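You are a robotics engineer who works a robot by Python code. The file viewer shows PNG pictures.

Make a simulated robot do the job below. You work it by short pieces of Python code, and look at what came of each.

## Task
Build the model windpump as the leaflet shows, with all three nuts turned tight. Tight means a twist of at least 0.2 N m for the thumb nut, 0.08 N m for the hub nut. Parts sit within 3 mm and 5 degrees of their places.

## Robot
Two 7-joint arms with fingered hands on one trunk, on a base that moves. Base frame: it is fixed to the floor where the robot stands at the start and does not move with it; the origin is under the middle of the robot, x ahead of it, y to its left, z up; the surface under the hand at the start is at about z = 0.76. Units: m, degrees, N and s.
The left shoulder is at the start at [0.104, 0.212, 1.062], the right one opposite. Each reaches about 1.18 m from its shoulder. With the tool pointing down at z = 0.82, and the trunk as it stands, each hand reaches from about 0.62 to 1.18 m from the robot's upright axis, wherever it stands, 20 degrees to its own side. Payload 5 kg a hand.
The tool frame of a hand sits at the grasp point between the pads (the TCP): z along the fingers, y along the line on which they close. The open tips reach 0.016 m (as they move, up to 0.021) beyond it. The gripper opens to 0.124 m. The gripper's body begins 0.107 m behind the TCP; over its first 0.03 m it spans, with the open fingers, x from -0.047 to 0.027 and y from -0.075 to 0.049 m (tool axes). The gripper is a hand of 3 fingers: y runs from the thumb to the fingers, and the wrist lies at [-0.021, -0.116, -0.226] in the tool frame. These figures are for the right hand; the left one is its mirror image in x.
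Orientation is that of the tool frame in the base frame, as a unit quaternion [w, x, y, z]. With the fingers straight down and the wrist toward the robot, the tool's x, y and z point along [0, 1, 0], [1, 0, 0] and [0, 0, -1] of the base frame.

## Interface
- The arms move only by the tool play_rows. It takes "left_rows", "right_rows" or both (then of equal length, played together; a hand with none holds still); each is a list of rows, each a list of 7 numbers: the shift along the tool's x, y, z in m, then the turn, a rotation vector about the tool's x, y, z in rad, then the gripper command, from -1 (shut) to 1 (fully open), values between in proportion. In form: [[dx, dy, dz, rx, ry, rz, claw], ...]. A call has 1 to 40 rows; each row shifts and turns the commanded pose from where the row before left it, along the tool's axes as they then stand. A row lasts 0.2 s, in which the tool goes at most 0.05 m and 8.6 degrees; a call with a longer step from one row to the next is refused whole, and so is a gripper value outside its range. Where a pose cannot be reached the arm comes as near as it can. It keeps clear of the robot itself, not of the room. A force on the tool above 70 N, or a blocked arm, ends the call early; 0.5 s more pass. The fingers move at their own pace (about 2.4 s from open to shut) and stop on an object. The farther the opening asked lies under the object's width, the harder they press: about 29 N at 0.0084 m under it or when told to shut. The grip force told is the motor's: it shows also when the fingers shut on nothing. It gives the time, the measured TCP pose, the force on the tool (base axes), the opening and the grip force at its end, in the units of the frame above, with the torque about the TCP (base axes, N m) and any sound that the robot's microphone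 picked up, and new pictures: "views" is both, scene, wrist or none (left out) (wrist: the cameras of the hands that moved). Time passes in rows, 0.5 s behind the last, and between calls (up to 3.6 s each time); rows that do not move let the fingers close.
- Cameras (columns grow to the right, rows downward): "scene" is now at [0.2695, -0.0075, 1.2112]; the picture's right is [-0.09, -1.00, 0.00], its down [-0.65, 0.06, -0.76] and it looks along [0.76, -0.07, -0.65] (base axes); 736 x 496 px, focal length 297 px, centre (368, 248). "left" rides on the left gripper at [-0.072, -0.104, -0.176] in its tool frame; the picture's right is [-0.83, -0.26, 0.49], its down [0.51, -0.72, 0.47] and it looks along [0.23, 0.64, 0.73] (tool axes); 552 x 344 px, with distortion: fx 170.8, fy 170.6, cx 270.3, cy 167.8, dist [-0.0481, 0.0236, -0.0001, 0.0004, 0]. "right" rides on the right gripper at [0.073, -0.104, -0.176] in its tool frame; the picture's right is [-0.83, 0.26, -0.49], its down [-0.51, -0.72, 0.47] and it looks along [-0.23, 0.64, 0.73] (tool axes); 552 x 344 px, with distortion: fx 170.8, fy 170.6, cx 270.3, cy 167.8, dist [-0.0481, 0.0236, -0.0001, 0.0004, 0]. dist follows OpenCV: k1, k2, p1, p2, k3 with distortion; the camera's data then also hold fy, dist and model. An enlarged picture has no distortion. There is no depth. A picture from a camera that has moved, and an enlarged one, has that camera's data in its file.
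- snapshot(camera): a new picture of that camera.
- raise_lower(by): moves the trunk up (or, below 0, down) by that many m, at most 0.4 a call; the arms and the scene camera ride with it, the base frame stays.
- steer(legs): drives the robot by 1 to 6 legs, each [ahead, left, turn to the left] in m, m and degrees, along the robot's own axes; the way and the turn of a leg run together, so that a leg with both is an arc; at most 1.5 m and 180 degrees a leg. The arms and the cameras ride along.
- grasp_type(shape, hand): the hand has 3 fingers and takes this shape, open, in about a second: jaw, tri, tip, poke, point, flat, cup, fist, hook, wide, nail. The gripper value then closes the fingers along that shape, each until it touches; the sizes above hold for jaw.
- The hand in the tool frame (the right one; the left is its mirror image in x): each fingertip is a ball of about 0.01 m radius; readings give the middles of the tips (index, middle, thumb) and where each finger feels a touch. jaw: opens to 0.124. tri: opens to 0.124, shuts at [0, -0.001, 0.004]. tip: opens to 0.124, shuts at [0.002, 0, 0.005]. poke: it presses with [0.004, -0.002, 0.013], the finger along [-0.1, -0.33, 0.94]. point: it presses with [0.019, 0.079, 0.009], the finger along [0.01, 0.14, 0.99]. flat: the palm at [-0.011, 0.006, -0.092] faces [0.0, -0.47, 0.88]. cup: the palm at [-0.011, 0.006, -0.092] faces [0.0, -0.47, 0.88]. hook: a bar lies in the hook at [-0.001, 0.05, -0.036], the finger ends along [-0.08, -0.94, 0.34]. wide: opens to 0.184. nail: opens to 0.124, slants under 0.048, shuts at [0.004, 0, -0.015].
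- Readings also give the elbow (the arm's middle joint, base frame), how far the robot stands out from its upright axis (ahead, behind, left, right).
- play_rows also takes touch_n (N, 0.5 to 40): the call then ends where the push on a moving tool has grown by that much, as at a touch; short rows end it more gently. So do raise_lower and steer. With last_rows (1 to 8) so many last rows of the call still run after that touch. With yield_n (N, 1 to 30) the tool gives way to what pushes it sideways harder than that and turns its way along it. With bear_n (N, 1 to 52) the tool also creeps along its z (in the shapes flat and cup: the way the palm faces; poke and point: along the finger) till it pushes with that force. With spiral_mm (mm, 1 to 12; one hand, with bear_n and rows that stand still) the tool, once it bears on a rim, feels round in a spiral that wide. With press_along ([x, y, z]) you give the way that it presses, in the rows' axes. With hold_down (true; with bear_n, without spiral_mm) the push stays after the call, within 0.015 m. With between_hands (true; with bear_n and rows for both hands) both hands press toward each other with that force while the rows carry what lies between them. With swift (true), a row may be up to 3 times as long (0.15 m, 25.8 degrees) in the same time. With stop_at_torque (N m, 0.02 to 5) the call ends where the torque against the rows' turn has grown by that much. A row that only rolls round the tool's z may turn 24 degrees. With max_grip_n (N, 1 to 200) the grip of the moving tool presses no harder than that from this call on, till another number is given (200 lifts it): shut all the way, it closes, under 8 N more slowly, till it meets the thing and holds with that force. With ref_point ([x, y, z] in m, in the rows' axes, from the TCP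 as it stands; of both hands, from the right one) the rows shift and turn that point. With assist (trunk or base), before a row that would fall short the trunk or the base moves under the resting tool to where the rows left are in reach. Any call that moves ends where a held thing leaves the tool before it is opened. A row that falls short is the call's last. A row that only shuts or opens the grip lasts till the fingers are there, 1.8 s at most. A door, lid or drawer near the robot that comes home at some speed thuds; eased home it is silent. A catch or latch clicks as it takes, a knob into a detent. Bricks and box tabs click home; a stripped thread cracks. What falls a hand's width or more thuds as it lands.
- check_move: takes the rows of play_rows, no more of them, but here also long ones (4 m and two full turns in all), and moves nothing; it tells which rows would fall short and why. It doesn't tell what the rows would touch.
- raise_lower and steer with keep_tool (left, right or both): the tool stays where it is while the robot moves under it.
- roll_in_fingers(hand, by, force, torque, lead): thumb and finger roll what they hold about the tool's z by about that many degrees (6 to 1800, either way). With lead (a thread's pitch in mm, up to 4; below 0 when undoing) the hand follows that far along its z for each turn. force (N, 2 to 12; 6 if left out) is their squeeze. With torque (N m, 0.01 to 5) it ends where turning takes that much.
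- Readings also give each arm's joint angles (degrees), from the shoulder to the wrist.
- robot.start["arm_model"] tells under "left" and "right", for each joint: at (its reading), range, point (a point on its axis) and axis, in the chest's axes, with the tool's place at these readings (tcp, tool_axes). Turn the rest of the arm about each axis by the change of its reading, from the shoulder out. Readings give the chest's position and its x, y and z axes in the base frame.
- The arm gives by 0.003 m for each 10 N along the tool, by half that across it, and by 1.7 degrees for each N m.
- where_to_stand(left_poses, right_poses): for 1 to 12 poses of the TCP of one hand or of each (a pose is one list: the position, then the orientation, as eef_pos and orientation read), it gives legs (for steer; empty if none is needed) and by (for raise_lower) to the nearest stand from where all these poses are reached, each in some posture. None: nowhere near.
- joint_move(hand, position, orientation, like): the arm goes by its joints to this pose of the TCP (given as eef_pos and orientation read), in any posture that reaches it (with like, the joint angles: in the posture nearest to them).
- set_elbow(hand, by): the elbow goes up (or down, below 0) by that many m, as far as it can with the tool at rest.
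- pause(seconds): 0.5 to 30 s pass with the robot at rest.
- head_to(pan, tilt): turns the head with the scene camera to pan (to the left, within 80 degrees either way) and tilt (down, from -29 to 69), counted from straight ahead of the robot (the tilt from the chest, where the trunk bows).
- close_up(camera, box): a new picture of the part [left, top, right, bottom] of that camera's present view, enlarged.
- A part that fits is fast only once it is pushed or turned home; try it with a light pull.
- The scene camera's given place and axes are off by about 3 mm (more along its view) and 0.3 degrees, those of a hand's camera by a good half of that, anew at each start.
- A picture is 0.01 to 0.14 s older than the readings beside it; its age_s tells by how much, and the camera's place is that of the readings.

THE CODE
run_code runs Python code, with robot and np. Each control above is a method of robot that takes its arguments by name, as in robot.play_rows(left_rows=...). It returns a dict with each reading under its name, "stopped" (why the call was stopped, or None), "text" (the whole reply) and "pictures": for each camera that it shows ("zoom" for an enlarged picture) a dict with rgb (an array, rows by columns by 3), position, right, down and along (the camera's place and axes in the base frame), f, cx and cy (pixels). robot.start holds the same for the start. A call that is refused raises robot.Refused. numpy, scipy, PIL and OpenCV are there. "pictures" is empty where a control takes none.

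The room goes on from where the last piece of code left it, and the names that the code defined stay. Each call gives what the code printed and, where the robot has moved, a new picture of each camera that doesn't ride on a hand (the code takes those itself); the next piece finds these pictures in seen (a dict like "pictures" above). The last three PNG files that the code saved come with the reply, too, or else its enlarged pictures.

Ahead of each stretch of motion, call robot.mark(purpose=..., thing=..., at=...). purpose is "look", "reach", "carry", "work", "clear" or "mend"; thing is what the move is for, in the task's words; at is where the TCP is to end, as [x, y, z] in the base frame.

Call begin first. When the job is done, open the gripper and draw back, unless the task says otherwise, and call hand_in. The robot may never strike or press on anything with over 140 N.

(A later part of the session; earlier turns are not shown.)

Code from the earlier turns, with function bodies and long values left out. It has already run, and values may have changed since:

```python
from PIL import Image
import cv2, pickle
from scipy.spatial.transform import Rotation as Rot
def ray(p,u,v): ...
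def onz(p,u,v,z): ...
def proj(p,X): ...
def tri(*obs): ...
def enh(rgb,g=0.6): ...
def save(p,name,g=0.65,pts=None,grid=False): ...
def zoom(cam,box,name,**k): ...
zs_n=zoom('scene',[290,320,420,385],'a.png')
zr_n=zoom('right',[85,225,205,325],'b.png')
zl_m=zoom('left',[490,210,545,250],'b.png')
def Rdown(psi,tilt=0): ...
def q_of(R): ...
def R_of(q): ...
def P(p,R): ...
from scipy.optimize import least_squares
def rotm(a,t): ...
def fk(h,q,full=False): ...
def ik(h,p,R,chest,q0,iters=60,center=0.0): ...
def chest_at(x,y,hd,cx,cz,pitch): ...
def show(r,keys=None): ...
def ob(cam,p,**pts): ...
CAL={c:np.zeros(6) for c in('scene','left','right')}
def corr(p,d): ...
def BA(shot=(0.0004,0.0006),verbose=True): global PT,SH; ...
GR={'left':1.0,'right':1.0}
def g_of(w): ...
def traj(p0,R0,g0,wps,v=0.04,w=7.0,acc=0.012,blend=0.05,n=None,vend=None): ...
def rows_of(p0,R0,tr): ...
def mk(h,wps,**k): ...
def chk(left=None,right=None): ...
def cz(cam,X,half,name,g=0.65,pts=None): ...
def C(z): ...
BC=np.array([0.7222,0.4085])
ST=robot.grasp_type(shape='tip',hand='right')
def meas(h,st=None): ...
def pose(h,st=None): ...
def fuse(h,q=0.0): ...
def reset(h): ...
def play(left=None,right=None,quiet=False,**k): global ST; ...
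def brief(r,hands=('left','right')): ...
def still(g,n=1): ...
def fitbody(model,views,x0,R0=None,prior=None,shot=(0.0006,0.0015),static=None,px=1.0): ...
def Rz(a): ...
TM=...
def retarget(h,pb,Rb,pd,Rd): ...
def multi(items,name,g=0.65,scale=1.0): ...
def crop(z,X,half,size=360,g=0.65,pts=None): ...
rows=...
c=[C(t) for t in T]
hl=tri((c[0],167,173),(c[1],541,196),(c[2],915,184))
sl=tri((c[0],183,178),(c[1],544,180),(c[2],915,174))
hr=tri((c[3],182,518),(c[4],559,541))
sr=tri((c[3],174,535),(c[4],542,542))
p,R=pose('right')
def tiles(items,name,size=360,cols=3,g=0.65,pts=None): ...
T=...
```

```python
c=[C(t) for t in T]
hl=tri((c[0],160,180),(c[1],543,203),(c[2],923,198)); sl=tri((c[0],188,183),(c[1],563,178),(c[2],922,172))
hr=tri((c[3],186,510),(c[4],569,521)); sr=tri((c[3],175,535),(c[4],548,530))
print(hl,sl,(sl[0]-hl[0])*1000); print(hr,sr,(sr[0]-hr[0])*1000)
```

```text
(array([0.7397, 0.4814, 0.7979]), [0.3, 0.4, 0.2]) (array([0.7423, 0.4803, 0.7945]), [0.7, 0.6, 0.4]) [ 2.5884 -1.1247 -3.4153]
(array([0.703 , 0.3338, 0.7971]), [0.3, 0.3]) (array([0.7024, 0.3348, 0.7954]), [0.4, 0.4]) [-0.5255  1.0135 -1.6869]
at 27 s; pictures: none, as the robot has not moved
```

```python
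p,R=pose('right')
R2=Rz(-1.25)@R; d=np.array([0.001,-0.0002,0.0015])
r=play(right=rows_of(p,R,[(p+[0,0,0.0015],R,-1),(p+d*[.5,.5,1],Rz(-0.6)@R,-1),(p+d,R2,-1)])+still(-1,2))
T=tiles([('scene',PT['sLt'],0.012),('right',PT['sLt'],0.012),('left',PT['sLt'],0.012),('scene',PT['sRt'],0.012),('right',PT['sRt'],0.012)],'b.png')
```

```text
t 27.6 stopped: None
right [0.7249 0.405  1.0346] yhead -19.62 z [ 0.0045 -0.0237 -0.9997] F [0.1, 0.4, -4.4] T [-0.03, -0.01, 0.0] open 0.0127 gf 29.0 q [107.2, 2.2, -79.5, 88.3, 42.6, -101.4, 86.8]
    right_mean force [-0.14, 0.34, -4.7]
    right_fingertips [[0.0044, 0.0112, 0.0031], [-0.0133, -0.0026, -0.071], [0.0009, -0.0136, 0.0023]]
    right_touch [[0.0031, 0.0051, 0.0031], None, [0.0013, -0.0052, 0.0021]]
    right joints allow a turn about the tool's z of [50.0, -190.0]
  est right [0.7246 0.4046 1.0337] sd 0.48
at 28 s; pictures: scene, b.png
```

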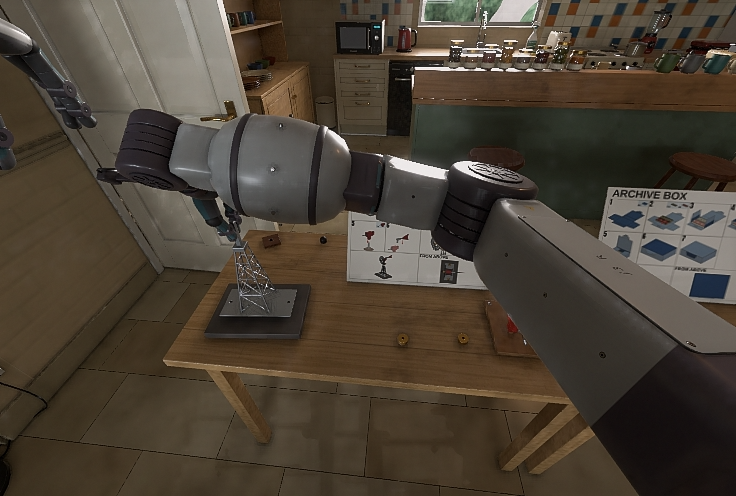

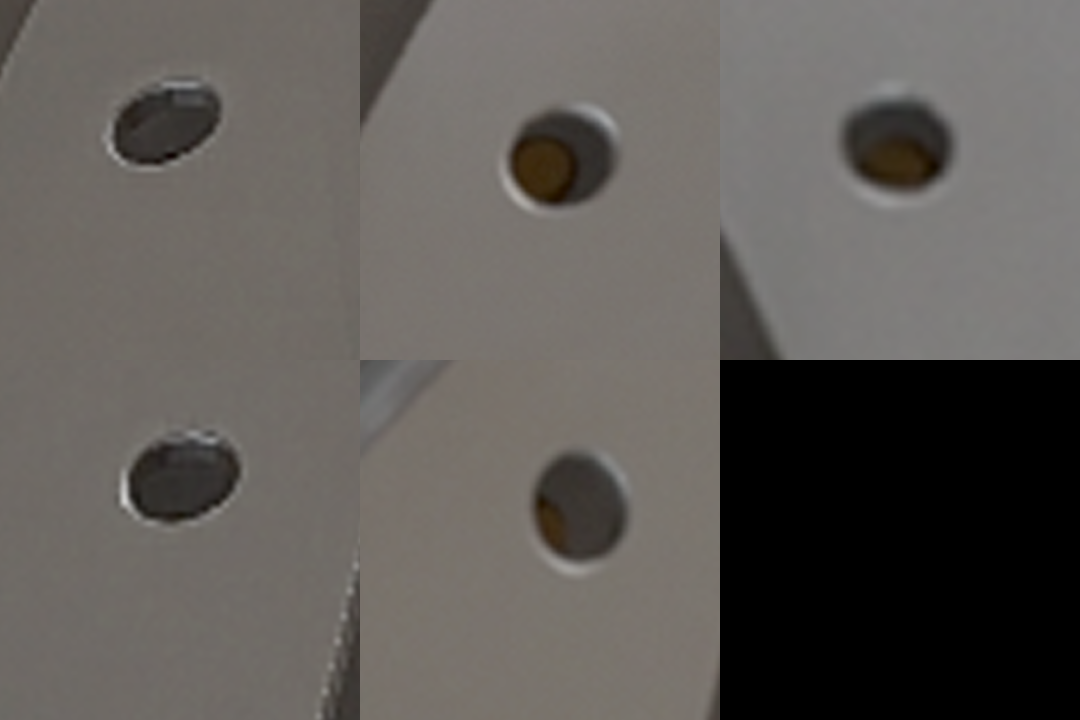

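```python
c=[C(t) for t in T]
hl=tri((c[0],166,124),(c[1],561,159),(c[2],897,146)); sl=tri((c[0],187,180),(c[1],542,169),(c[2],896,164))
hr=tri((c[3],182,478),(c[4],580,512)); sr=tri((c[3],175,536),(c[4],543,530))
print(hl,sl,(sl[0]-hl[0])*1000); print(hr,sr,(sr[0]-hr[0])*1000)
```

```text
(array([0.7428, 0.4807, 0.8003]), [0.1, 0.2, 0.3]) (array([0.7438, 0.4813, 0.7929]), [0.2, 0.2, 0.4]) [ 1.0052  0.6153 -7.4027]
(array([0.7034, 0.3338, 0.7997]), [0.0, 0.0]) (array([0.7025, 0.3349, 0.7951]), [0.3, 0.3]) [-0.8787  1.1476 -4.6374]
at 28 s; pictures: none, as the robot has not moved
```

```python
p,R=pose('right')
R2=Rz(-0.45)@R; d=np.array([-0.0004,0.0007,0])
rows=rows_of(p,R,[(p+d,R2,-1),(p+d,R2,-1),(p+d+[0,0,-0.001],R2,-1)]+[(p+d+[0,0,-0.001-0.002*k],R2,-1) for k in range(1,11)])
r=play(right=rows,touch_n=5)
T=tiles([('scene',PT['sLt'],0.012),('right',PT['sLt'],0.012),('left',PT['sLt'],0.012),('scene',PT['sRt'],0.012),('right',PT['sRt'],0.012)],'b.png')
```

```text
t 30.9 stopped: stopped in row 13 (right hand): the force on the tool changed by as much as was asked; the commanded pose now lies on the row's line, as far along as the tool got
  > stopped in row 13 (right hand): the force on the tool changed by as much as was asked; the commanded pose now lies on the row's line, as far along as the tool got
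right [0.7243 0.406  1.0197] yhead -20.1 z [ 0.0044 -0.0237 -0.9997] F [-0.8, 0.9, -1.5] T [-0.01, -0.02, -0.02] open 0.013 gf 28.4 q [106.0, 2.2, -80.0, 88.2, 41.5, -101.1, 87.4]
    right_fingertips [[0.0044, 0.0112, 0.0031], [-0.0133, -0.0026, -0.071], [0.0009, -0.0136, 0.0023]]
    right_touch [[0.0025, 0.005, 0.0026], None, [0.0019, -0.0046, 0.0021]]
    right joints allow a turn about the tool's z of [60.0, -190.0]
  est right [0.7243 0.406  1.0197] sd 0.8
at 31 s; pictures: scene, b.png
```

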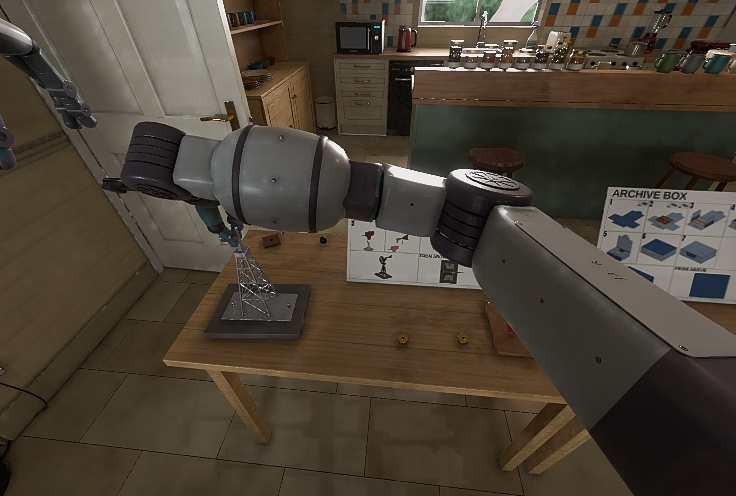

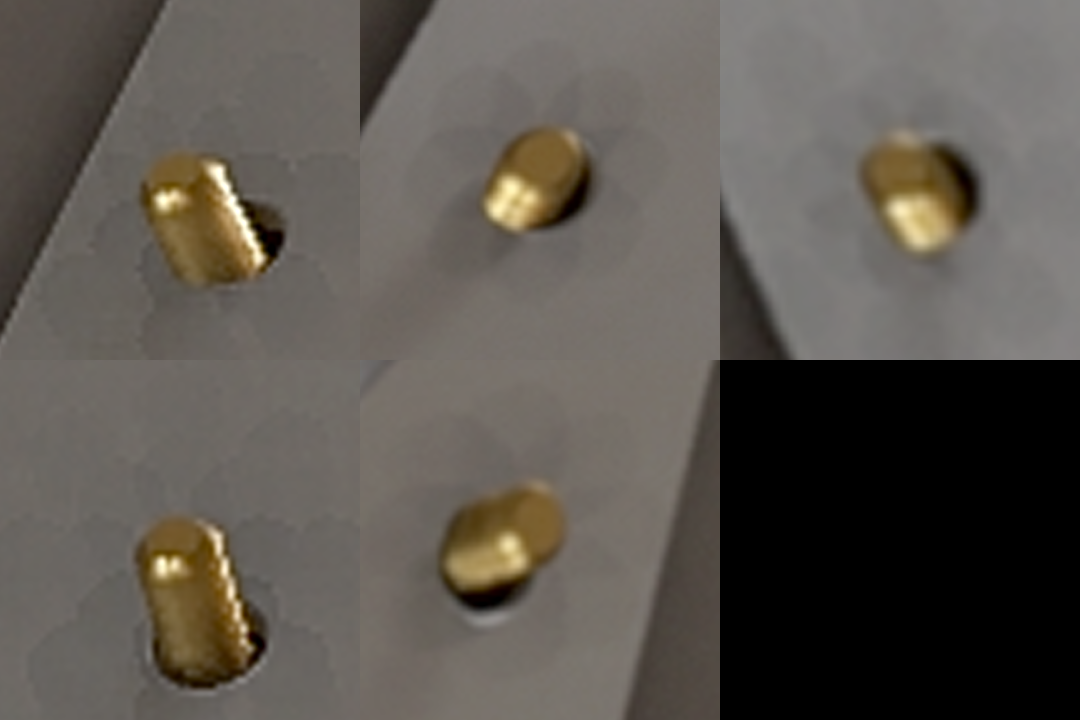

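```python
p,R=pose('right')
rows=rows_of(p,R,[(p+[0,0,-0.001*k],R,-1) for k in range(1,7)])
r=play(right=rows,touch_n=7)
z1=cz('scene',[0.722,0.408,0.80],62,'a.png',pts=[np.r_[BC,0.782]+Rz(-15.5)@np.array(v) for v in TM.values()])
```

```text
t 32.2 stopped: stopped in row 4 (right hand): the force on the tool changed by as much as was asked; the commanded pose now lies on the row's line, as far along as the tool got
  > stopped in row 4 (right hand): the force on the tool changed by as much as was asked; the commanded pose now lies on the row's line, as far along as the tool got
right [0.7231 0.4065 1.0185] yhead -20.1 z [ 0.0044 -0.0237 -0.9997] F [-0.3, 2.2, -2.0] T [0.05, -0.03, 0.02] open 0.013 gf 28.9 q [105.9, 2.1, -80.0, 88.1, 41.4, -101.1, 87.3]
    right_fingertips [[0.0044, 0.0112, 0.0031], [-0.0133, -0.0026, -0.071], [0.002, -0.0132, 0.0016]]
    right_touch [[0.0036, 0.0047, 0.0032], None, [0.0013, -0.0048, 0.0017]]
    right joints allow a turn about the tool's z of [60.0, -190.0]
  est right [0.7231 0.4065 1.0185] sd 0.8
at 32 s; pictures: scene, a.png
```

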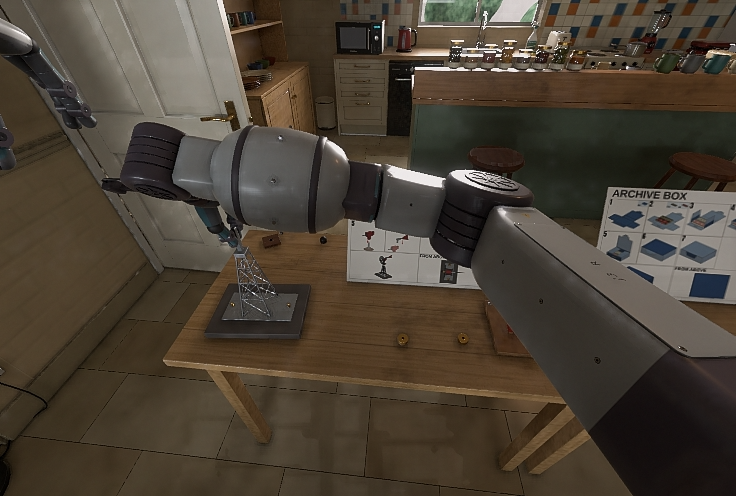

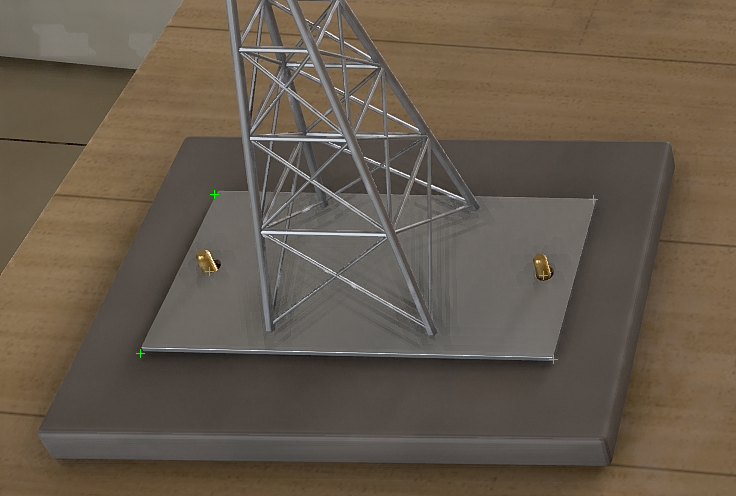

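```python
from scipy.ndimage import map_coordinates, gaussian_filter
zs_n['cam']='scene'; zr_n['cam']='right'; zl_m['cam']='left'
def topview(z,X,half=0.02,size=360,g=0.65):
    c=C(z); a=(np.arange(size)-size/2+0.5)*2*half/size
    V,U=np.meshgrid(-a,-a,indexing='ij')   # up = +x, left = +y
    W=np.stack([X[0]+V.ravel(),X[1]+U.ravel(),np.full(V.size,X[2])],1)
    uv=proj(c,W).astype(np.float32)
    return cv2.remap(enh(z['rgb'],g),uv[:,0].reshape(size,size),uv[:,1].reshape(size,size),cv2.INTER_CUBIC)
Image.fromarray(np.vstack([np.hstack([topview(z,PT[k]) for z in(zs_n,zr_n)]) for k in('n1','n2')])).save('a.png')
def polyfit(z,X,n=12,rr=(0.0115,0.0135)):
    im=topview(z,X).astype(float); im=gaussian_filter(im[...,0]-im[...,2],1.5); s=360/0.04
    def sc(v):
        cx,cy,r,a=v; t=np.linspace(0,2*np.pi,240,endpoint=False); d=((t-a+np.pi/n)%(2*np.pi/n))-np.pi/n; rad=r/np.cos(d)
        f=lambda q:map_coordinates(im,[179.5-(cx+q*np.cos(t))*s,179.5-(cy+q*np.sin(t))*s],order=1)
        return -(f(rad-0.0003)-f(rad+0.0003)).mean()
    from scipy.optimize import minimize
    best=min((minimize(lambda v:sc(v*[1e-3,1e-3,1e-3,0.3]),[0,0,12.2,np.radians(a)/0.3],method='Nelder-Mead',options=dict(initial_simplex=np.array([0,0,12.2,np.radians(a)/0.3])+np.vstack([np.zeros(4),0.4*np.eye(4)]))) for a in range(0,30,6)),key=lambda o:o.fun)
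    return best.x[:3],np.degrees(best.x[3]*0.3)%30,best.fun
for k in('n1','n2'): print(k,polyfit(zr_n,PT[k]),polyfit(zs_n,PT[k]))
```

```text
n1 (array([-0.8294, -0.7051, 13.208 ]), np.float64(9.48558315266235), np.float64(-12.479306242362421)) (array([-0.7428,  0.4439, 12.754 ]), np.float64(10.890390868226449), np.float64(-13.61494739981398))
n2 (array([-0.5184, -0.5052, 13.3469]), np.float64(26.77906115448648), np.float64(-10.84925998075402)) (array([ 0.2942, -0.0202, 12.6401]), np.float64(26.41510291523273), np.float64(-11.94819944307952))
at 32 s; pictures: a.png
```

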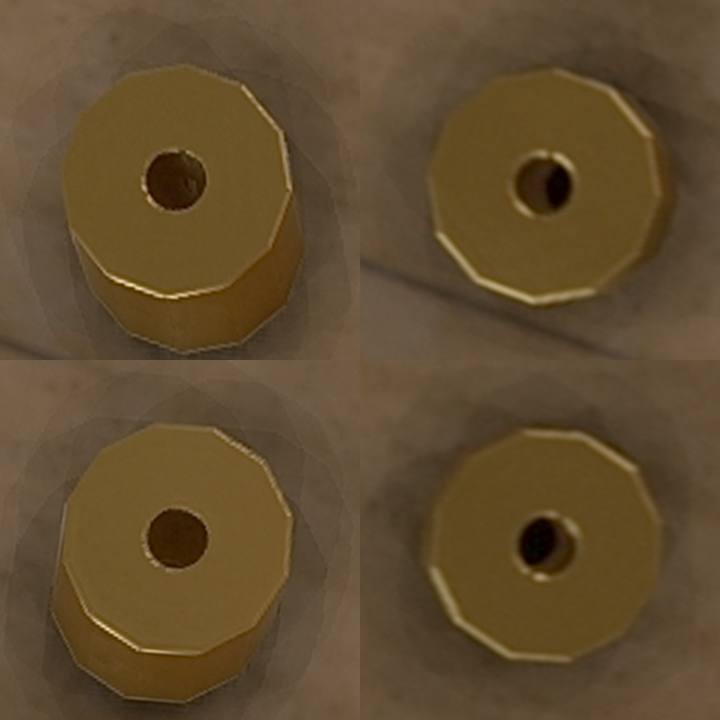

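```python
p,R=pose('right')
robot.mark(purpose='clear',thing='tower',at=[0.72,0.40,1.075])
r=play(right=still(g_of(0.042),1),quiet=True)
robot.mark(purpose='reach',thing='thumb nut',at=[0.501,-0.075,0.775])
N2=PT['n2'].copy()
rows=mk('right',[(p+[0,0,0.065],Rdown(-19),g_of(0.042)),([0.62,0.25,1.07],Rdown(-14),None),([N2[0],N2[1]+0.01,0.86],Rdown(-6),None),([N2[0],N2[1],0.80],None,None)],v=0.045,acc=0.01,blend=0.06)
print(len(rows)); chk(right=rows)
r=play(right=rows)
z1=cz('scene',[0.722,0.408,0.90],100,'a.png',pts=[np.r_[BC,0.782]+Rz(-15.5)@np.array(v) for v in TM.values()])
z2=cz('right',N2,55,'b.png',pts=[N2])
```

```text
21
every row is in reach
right fingertips at the last pose, as now bent (base frame): [[0.533, -0.076, 0.794], [0.496, -0.087, 0.856], [0.471, -0.071, 0.795]]
t 39.1 stopped: None
right [ 0.5016 -0.0746  0.7985] yhead -6.16 z [ 0.0031  0.0055 -1.    ] F [-0.7, 0.7, -0.7] T [0.01, -0.06, -0.01] open 0.0428 gf 0.0 q [87.2, 70.1, -90.4, 125.2, 29.4, -56.2, 71.2]
    right_fingertips [[-0.0001, 0.0297, 0.0057], [-0.0126, -0.0051, -0.057], [-0.0001, -0.0322, 0.0038]]
    right joints allow a turn about the tool's z of [110.0, -230.0]
  est right [ 0.5015 -0.0746  0.7988] sd 0.7
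at 39 s; pictures: scene, a.png, b.png
```

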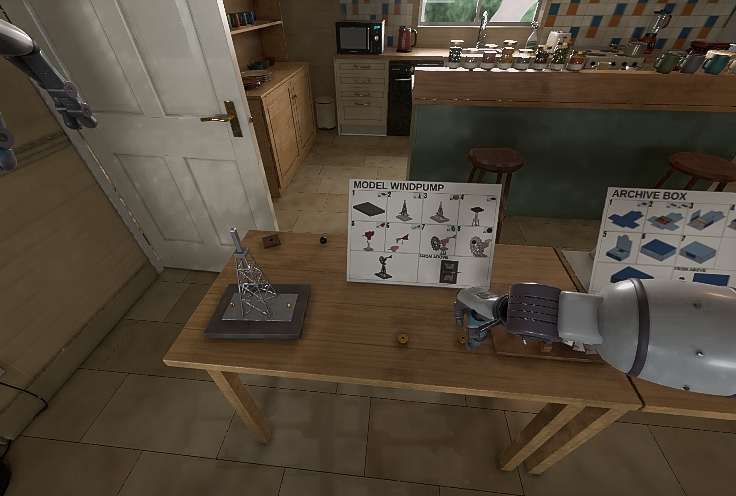

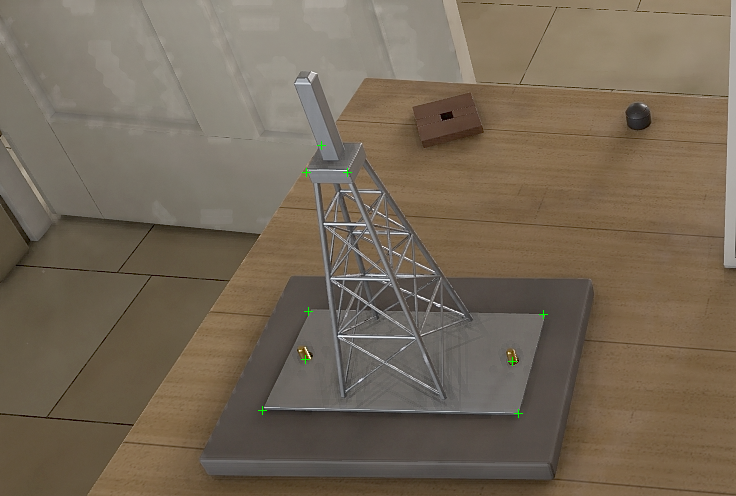

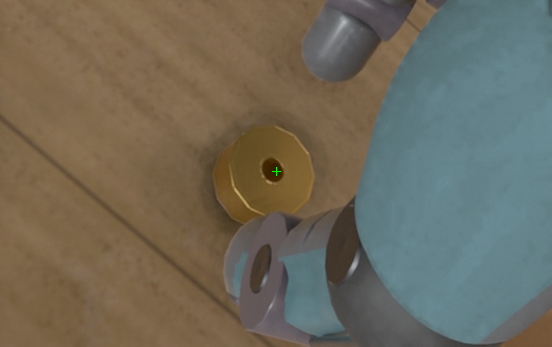

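```python
MOUNT={'right':dict(position=np.array([0.0725,-0.104,-0.176]),right=np.array([-0.8306,0.262,-0.4914]),down=np.array([-0.5066,-0.7217,0.4718]),along=np.array([-0.2311,0.6408,0.7321])),
'left':dict(position=np.array([-0.0725,-0.104,-0.176]),right=np.array([-0.8306,-0.262,0.4914]),down=np.array([0.5066,-0.7217,0.4718]),along=np.array([0.2311,0.6408,0.7321]))}
def CT(z):
    q=dict(z); q.update(MOUNT[z['cam']]); return corr(q,CAL[z['cam']])
def CE(z):
    """hand picture placed with the filtered hand pose"""
    q=CT(z); p,R=pose(z['cam']); q['position']=p+R@q['position']
    for k in('right','down','along'): q[k]=R@q[k]
    return q
print(onz(CT(z2),273,170,0.799-0.7744), onz(CE(z2),273,170,0.7744), onz(C(z2),273,170,0.7744),N2)
print(ST['right_elbow'])
save(CT(z2),'b.png',pts=ST['right_fingertips'])
zq=cz('scene',[1.0,0.29,0.77],62,'a.png',pts=[PT[k] for k in('p1','p2','p3','p4','pH')])
```

```text
[ 0.0009 -0.0014  0.0246] [ 0.5002 -0.0733  0.7744] [ 0.5013 -0.0732  0.7744] [ 0.5013 -0.0744  0.7744]
[0.0829, -0.3786, 1.1631]
at 39 s; pictures: b.png, a.png
```

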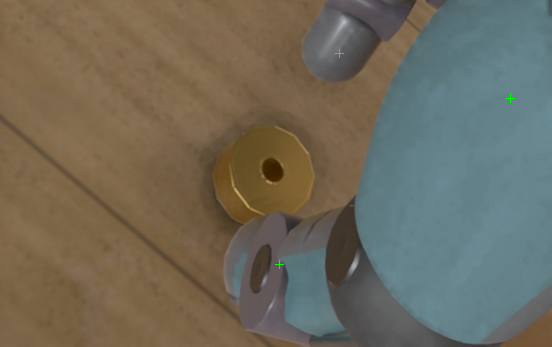

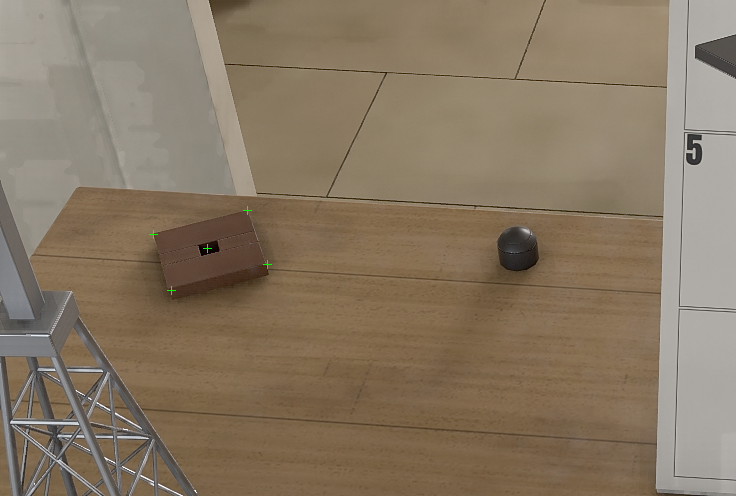

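```python
p,R=pose('right')
rows=mk('right',[([p[0],p[1],0.7725],R,g_of(0.038))],v=0.004,acc=0.003)
r=play(right=rows,touch_n=3)
z2=cz('right',N2,50,'b.png',pts=[N2])
```

```text
t 41.4 stopped: stopped in row 9 (right hand): the force on the tool changed by as much as was asked; the commanded pose now lies on the row's line, as far along as the tool got
  > stopped in row 9 (right hand): the force on the tool changed by as much as was asked; the commanded pose now lies on the row's line, as far along as the tool got
right [ 0.5025 -0.0735  0.7769] yhead -6.16 z [ 0.0045  0.004  -1.    ] F [0.4, 0.0, 0.2] T [0.01, -0.01, 0.01] open 0.0385 gf 0.0 q [85.0, 69.0, -90.4, 123.6, 26.8, -55.1, 72.4]
    right_fingertips [[0.0011, 0.0286, 0.0048], [-0.0122, -0.0037, -0.0565], [0.0001, -0.0299, 0.0038]]
    right_touch [[0.0047, 0.0308, 0.0163], None, None]
    right joints allow a turn about the tool's z of [110.0, -230.0]
  est right [ 0.5025 -0.0735  0.7769] sd 0.8
at 41 s; pictures: scene, b.png
```

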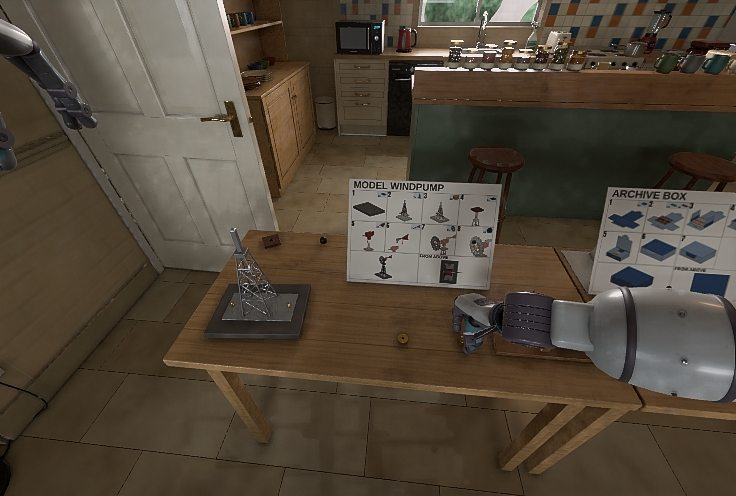

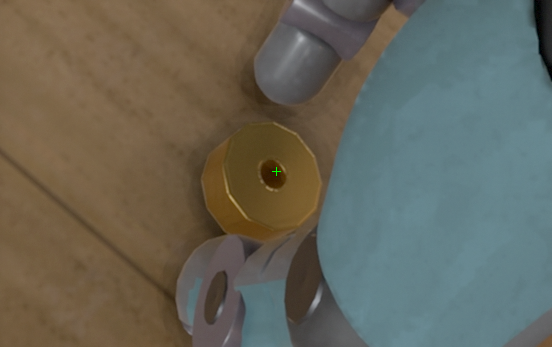

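```python
r=play(right=still(-1,1),max_grip_n=10)
z2=cz('right',N2,50,'b.png',pts=[N2])
```

```text
t 42.7 stopped: None
right [ 0.5023 -0.0736  0.7766] yhead -6.24 z [ 0.0031  0.0055 -1.    ] F [0.7, 0.4, 0.1] T [-0.01, 0.0, -0.01] open 0.0235 gf 4.2 q [85.0, 69.0, -90.5, 123.6, 26.9, -55.1, 72.4]
    right_mean force [0.24, 0.05, 0.61]
    right_fingertips [[0.0022, 0.0182, 0.0046], [-0.013, -0.0047, -0.0586], [-0.0002, -0.024, 0.0025]]
    right_touch [[0.0011, 0.011, 0.0057], None, [-0.0018, -0.0158, 0.004]]
    right joints allow a turn about the tool's z of [110.0, -230.0]
  est right [ 0.5024 -0.0736  0.7767] sd 0.57
at 43 s; pictures: scene, b.png
```

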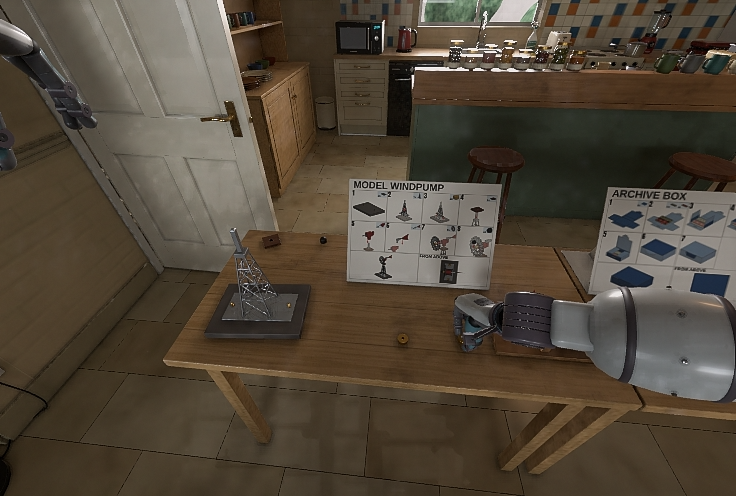

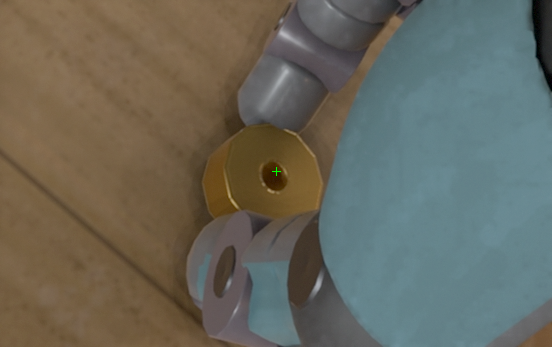

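```python
SR=np.array([0.7023,0.3349,0.795]); SL=np.array([0.7426,0.4811,0.795])
p,R=pose('right')
Rn=Rdown(-13); off=np.array([0.0002,-0.0023,0])
end=SR+[0,0,0.0162+0.007]-Rn@off
robot.mark(purpose='carry',thing='thumb nut',at=[0.704,0.334,0.81])
rows=still(-1,1)+mk('right',[(p+[0,0,0.065],None,-1),(end+[-0.008,-0.02,0.025],Rn,-1),(end,Rn,-1)],v=0.04,acc=0.008,blend=0.04)
print(len(rows)); chk(right=rows)
r=play(right=rows)
T=tiles([('scene',SR+[0,0,0.01],0.03),('right',SR+[0,0,0.01],0.03),('left',SR+[0,0,0.01],0.03)],'b.png',size=480,pts=[SR])
```

```text
20
every row is in reach
right fingertips at the last pose, as now bent (base frame): [[0.722, 0.332, 0.812], [0.696, 0.323, 0.876], [0.68, 0.34, 0.814]]
t 47.0 stopped: None
right [0.7045 0.3348 0.8176] yhead -13.07 z [-0.0044 -0.0009 -1.    ] F [0.5, 0.1, 0.5] T [-0.02, -0.02, 0.03] open 0.0196 gf 4.8 q [92.5, 12.8, -87.5, 92.7, 30.5, -84.7, 85.4]
    right_fingertips [[0.0022, 0.0182, 0.0046], [-0.0121, -0.0027, -0.0689], [-0.0002, -0.0238, 0.0027]]
    right_touch [[-0.0004, 0.0113, 0.0055], None, [-0.0025, -0.0143, 0.0029]]
    right joints allow a turn about the tool's z of [100.0, -230.0]
  est right [0.7045 0.3346 0.8178] sd 0.67
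at 47 s; pictures: scene, b.png
```

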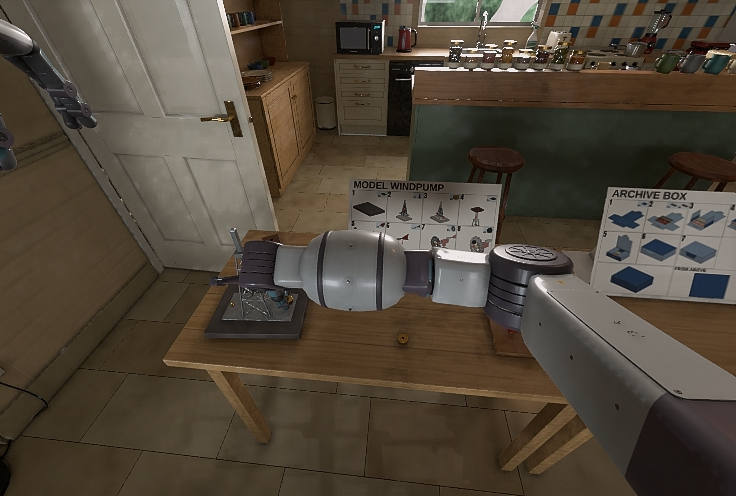

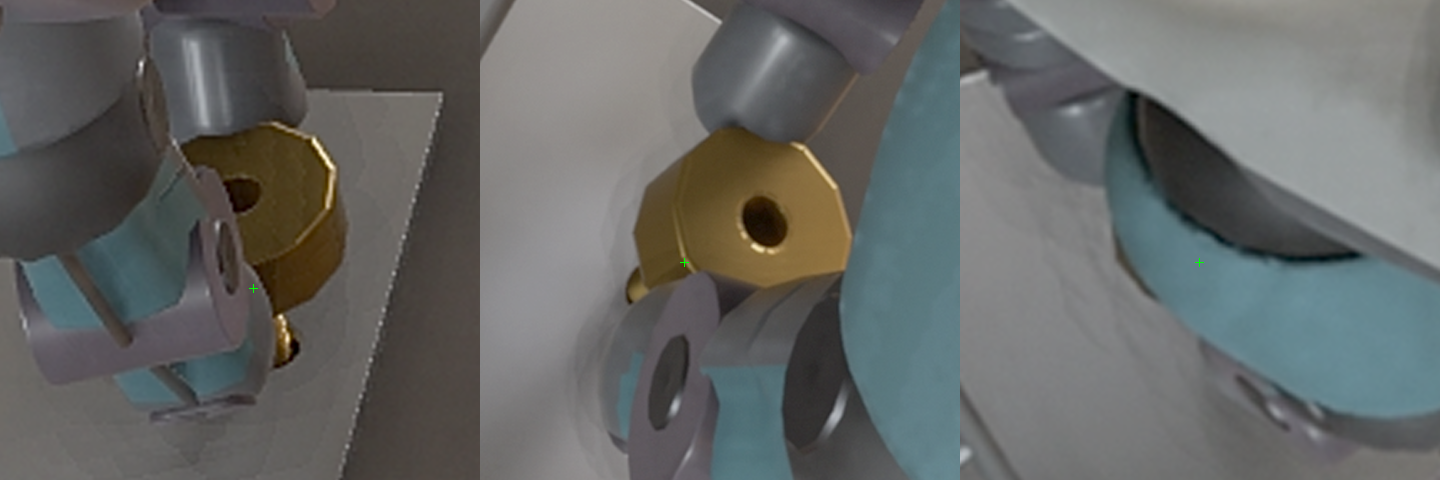

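```python
def fitround(views,x0,ax0=(0,0,1),prior=None,shot=(0.0005,0.0012),px=1.5,cam=None):
    """views: list of (pic,[(r,h,(u,v)),...]) points on circles of radius r, h along the axis from the centre; r=0 is a centre point; ('pt',X,uv) static"""
    ax0=np.array(ax0,float); ax0/=np.linalg.norm(ax0); e1=np.cross(ax0,[0.3,0.9,0.1]); e1/=np.linalg.norm(e1); e2=np.cross(ax0,e1)
    t=np.linspace(0,2*np.pi,721)
    def frame(x):
        Q=Rot.from_rotvec(x[3]*e1+x[4]*e2).as_matrix(); return x[:3],Q@ax0,Q@e1,Q@e2
    def f(x):
        p,a,b1,b2=frame(x); e=[]
        for i,(z,o) in enumerate(views):
            c=corr((cam or C)(z),x[5+6*i:11+6*i])
            for r_,h,uv in o:
                uv=np.array(uv,float)
                if isinstance(r_,str): e+=list((proj(c,h)-uv)/px)
                elif r_==0: e+=list((proj(c,p+a*h)-uv)/px)
                else:
                    q=proj(c,p+a*h+r_*(np.outer(np.cos(t),b1)+np.outer(np.sin(t),b2))); k=np.argmin(((q[:-1]-uv)**2).sum(1))
                    d=q[k+1]-q[k]; n=np.array([d[1],-d[0]])/np.linalg.norm(d); e.append(n@(uv-q[k])/px)
        f.n=len(e)
        for i in range(len(views)):
            d=x[5+6*i:11+6*i]; e+=list(d[:3]/shot[0])+list(d[3:]/shot[1])
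        if prior is not None: e+=list((x[:5]-np.r_[x0,0,0])/np.array(prior))
        return np.array(e)
    s=least_squares(f,np.r_[x0,np.zeros(2+6*len(views))],x_scale=np.r_[[0.001]*3,0.03,0.03,[0.001]*(6*len(views))],diff_step=None,loss='soft_l1',f_scale=2)
    sd=np.sqrt(np.diag(np.linalg.pinv(s.jac.T@s.jac))); p,a,_,_=frame(s.x)
    print('rms',round(np.sqrt((s.fun[:f.n]**2).mean())*px,2),'max',round(np.abs(s.fun[:f.n]).max()*px,1),'p',p,'axis',a,'off deg',round(np.degrees(np.arccos(np.clip(a@ax0,-1,1))),2),'sd mm',sd[:3]*1000,'deg',np.degrees(sd[3:5]))
    return p,a
rv=0.0131
pn,an=fitround([(T[0],[(rv,0,uv) for uv in[(275,122),(313,138),(334,172),(331,208),(308,243),(267,260)]]+[(0.0033,0,uv) for uv in[(260,192),(243,178),(240,213)]]),
 (T[1],[(rv,0,uv) for uv in[(735,128),(803,141),(836,180),(851,238),(690,262),(676,212),(686,160)]]+[(0,0,(764,221))])],SR+[0,0,0.021])
p,R=pose('right'); print('in tool',R.T@(pn-p),'bottom',pn-an*0.014,'stud',SR)
z2=cz('right',SR+[0,0,0.02],46,'b.png')
print(onz(CT(z2),276,173,0.002))
```

```text
rms 1.87 max 5.2 p [0.7027 0.3331 0.8132] axis [ 0.0088 -0.0452  0.9989] off deg 2.64 sd mm [1.0485 0.893  1.7407] deg [1.2246 0.9171]
in tool [-0.0019 -0.0014  0.0046] bottom [0.7026 0.3337 0.7992] stud [0.7023 0.3349 0.795 ]
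[-0.0001 -0.0022  0.002 ]
at 47 s; pictures: b.png
```

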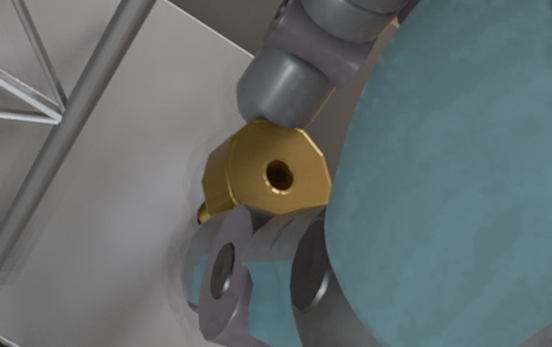

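```python
T=tiles([('scene',SR+[0,0,0.01],0.035),('right',SR+[0,0,0.015],0.025)],'b.png',size=640,cols=2,pts=[SR,SR-[0,0,0.013]])
```

```text
at 47 s; pictures: b.png
```

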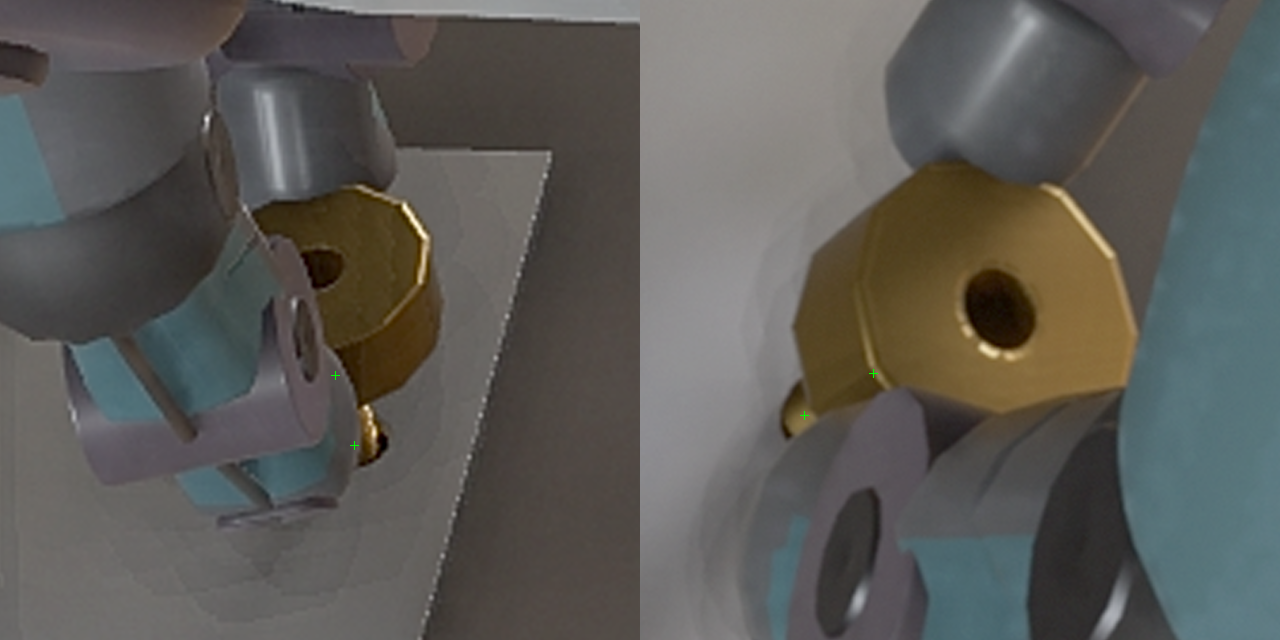

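```python
pn,an=fitround([(T[0],[(rv,0,uv) for uv in[(357,184),(404,202),(429,237),(424,282),(397,324),(354,344)]]+[(0.0033,0,uv) for uv in[(343,265),(323,249),(320,287)]]),
 (T[1],[(rv,0,uv) for uv in[(940,163),(1055,181),(1115,256),(1139,335),(875,360),(860,287),(876,210),(1000,414)]]+[(0,0,(998,310))])],SR+[0,0,0.0203],prior=[1,1,0.001,0.1,0.1],px=3)
p,R=pose('right'); print('in tool',R.T@(pn-p),'bottom',pn-an*0.014,'stud',SR)
print(onz(CT(T[1]),998,310,0.0025))
```

```text
rms 12.59 max 53.8 p [0.7023 0.3334 0.8143] axis [ 0.0463 -0.0362  0.9983] off deg 3.37 sd mm [0.7703 0.6677 0.9667] deg [1.2692 1.0918]
in tool [-0.0017 -0.0019  0.0034] bottom [0.7016 0.3339 0.8004] stud [0.7023 0.3349 0.795 ]
[-0.0011 -0.0021  0.0025]
at 47 s; pictures: none, as the robot has not moved
```

```python
p,R=pose('right'); d=np.array([0.0004,0.0007,0])
rows=rows_of(p,R,[(p+d+[0,0,-0.0012*k],R,-1) for k in range(1,13)])
r=play(right=rows,touch_n=2.5)
T=tiles([('scene',SR+[0,0,0.005],0.035),('right',SR+[0,0,0.01],0.025)],'b.png',size=640,cols=2,pts=[SR,SR-[0,0,0.013]])
```

```text
t 49.7 stopped: stopped in row 11 (right hand): the force on the tool changed by as much as was asked; the commanded pose now lies on the row's line, as far along as the tool got
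  > stopped in row 11 (right hand): the force on the tool changed by as much as was asked; the commanded pose now lies on the row's line, as far along as the tool got
right [0.7048 0.3362 0.8054] yhead -13.07 z [-0.0028  0.0003 -1.    ] F [1.2, 2.0, -1.3] T [0.01, -0.02, -0.03] open 0.0191 gf 5.8 q [91.7, 12.7, -87.7, 92.2, 29.7, -84.0, 85.5]
    right_fingertips [[0.0022, 0.0182, 0.0046], [-0.0121, -0.0027, -0.0689], [0.001, -0.0227, 0.0043]]
    right_touch [[-0.0007, 0.0109, 0.0053], None, [-0.0016, -0.0144, 0.0039]]
    right joints allow a turn about the tool's z of [110.0, -220.0]
  est right [0.7048 0.3362 0.8054] sd 0.8
at 50 s; pictures: scene, b.png
```

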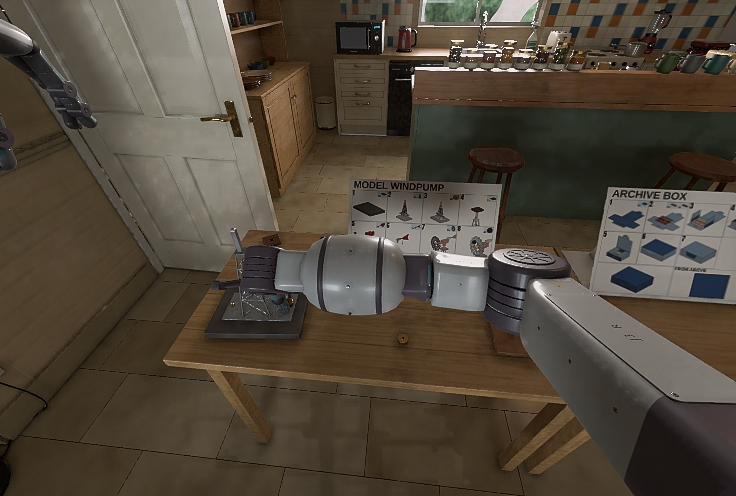

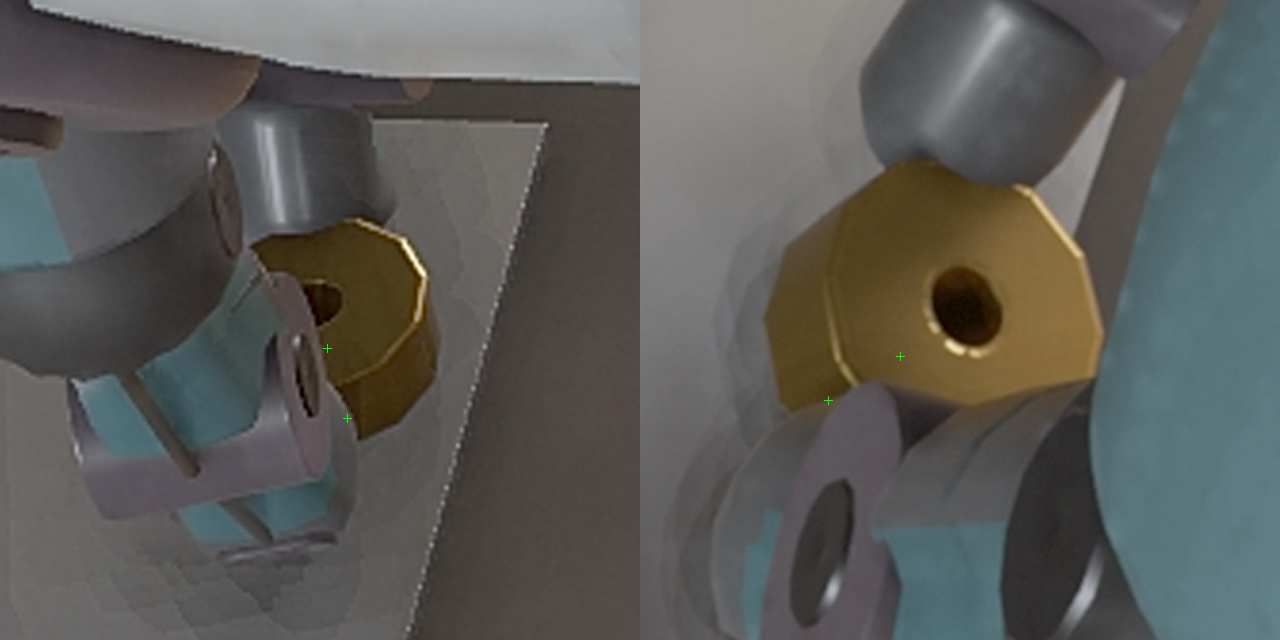

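```python
robot.mark(purpose='work',thing='thumb nut',at=[0.704,0.335,0.799])
r=play(right=still(-1,4),bear_n=2.5)
T=tiles([('scene',SR+[0,0,0.005],0.035),('right',SR+[0,0,0.01],0.025)],'a.png',size=640,cols=2,pts=[SR,SR-[0,0,0.013]])
```

```text
t 50.6 stopped: None
right [0.7048 0.3363 0.8061] yhead -12.91 z [ 0.  0. -1.] F [1.8, 3.0, 1.7] T [0.03, -0.02, 0.02] open 0.0199 gf 9.8 q [91.6, 12.7, -87.7, 92.1, 29.5, -83.9, 85.5]
    right_mean force [1.91, 2.96, 1.35]
    right_fingertips [[0.0029, 0.0164, 0.0049], [-0.0126, -0.0029, -0.0712], [0.0005, -0.0222, 0.0033]]
    right_touch [[-0.0011, 0.0108, 0.0054], None, [-0.0018, -0.0139, 0.0027]]
    right joints allow a turn about the tool's z of [110.0, -220.0]
  est right [0.7048 0.3363 0.8061] sd 0.8
at 51 s; pictures: scene, a.png
```

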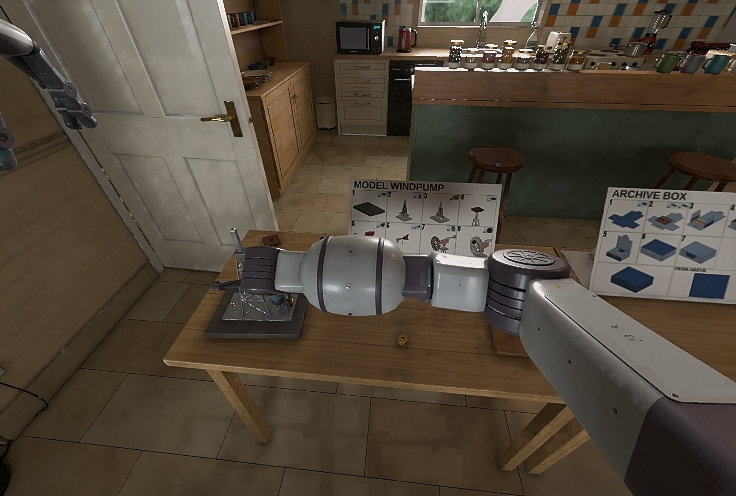

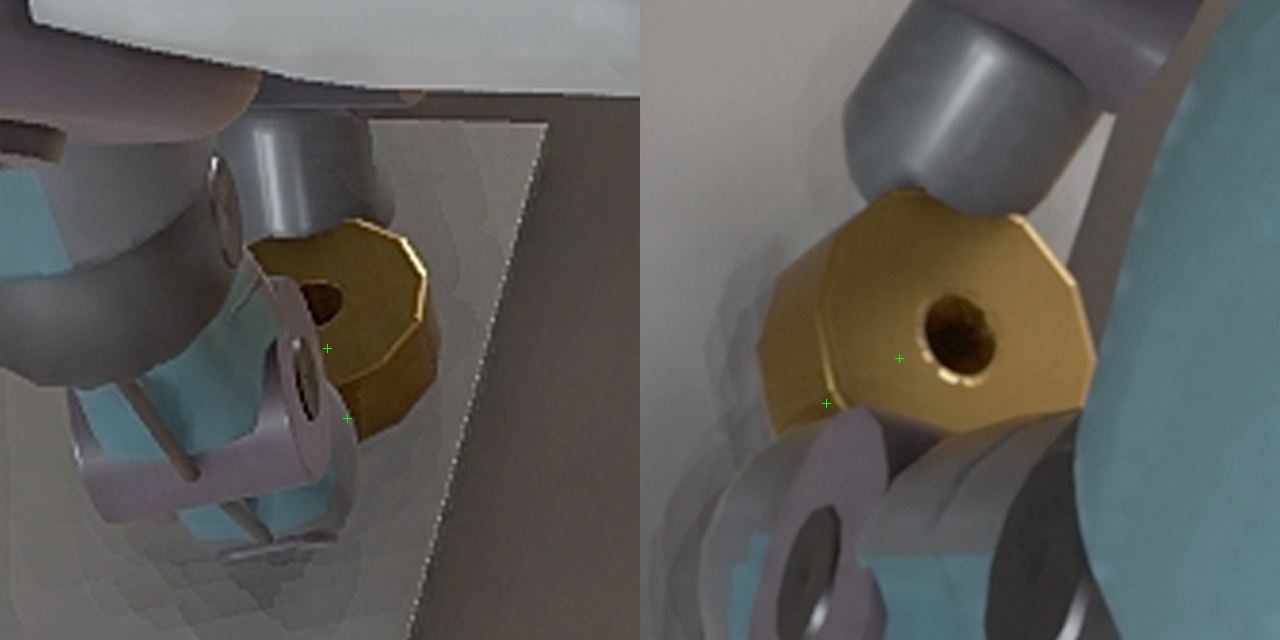

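```python
def roll(h,**k):
    global ST
    r=robot.roll_in_fingers(hand=h,**k); ST=r; reset(h); GR[h]=g_of(r[h+'_opening']); brief(r,[h]); return r
r=roll('right',by=360,force=6,torque=0.25,lead=1.0)
print([k for k in r if not k.startswith(('left','right'))])
T2=tiles([('scene',SR+[0,0,0.005],0.035),('right',SR+[0,0,0.01],0.025)],'a.png',size=640,cols=2,pts=[SR,SR-[0,0,0.013]])
```

```text
t 71.1 stopped: None
  > fingers rolled: 358.0
  > strokes: 10
right [0.7048 0.3349 0.8029] yhead -12.91 z [-0.0016 -0.0012 -1.    ] F [-0.3, 0.3, 0.0] T [-0.02, -0.02, 0.0] open 0.0219 gf 0.2 q [91.5, 12.7, -87.8, 92.1, 29.5, -83.9, 85.5]
    right_fingertips [[0.0104, 0.0211, 0.005], [-0.0117, -0.0034, -0.0615], [-0.0074, -0.0242, 0.0042]]
['stopped', 'text', 't', 'trunk travel left (down, up)', 'robot x, y, heading', 'stands out', 'chest position', 'chest axes', 'head pan, tilt', 'fingers rolled', 'strokes', 'pictures']
at 71 s; pictures: scene, a.png
```

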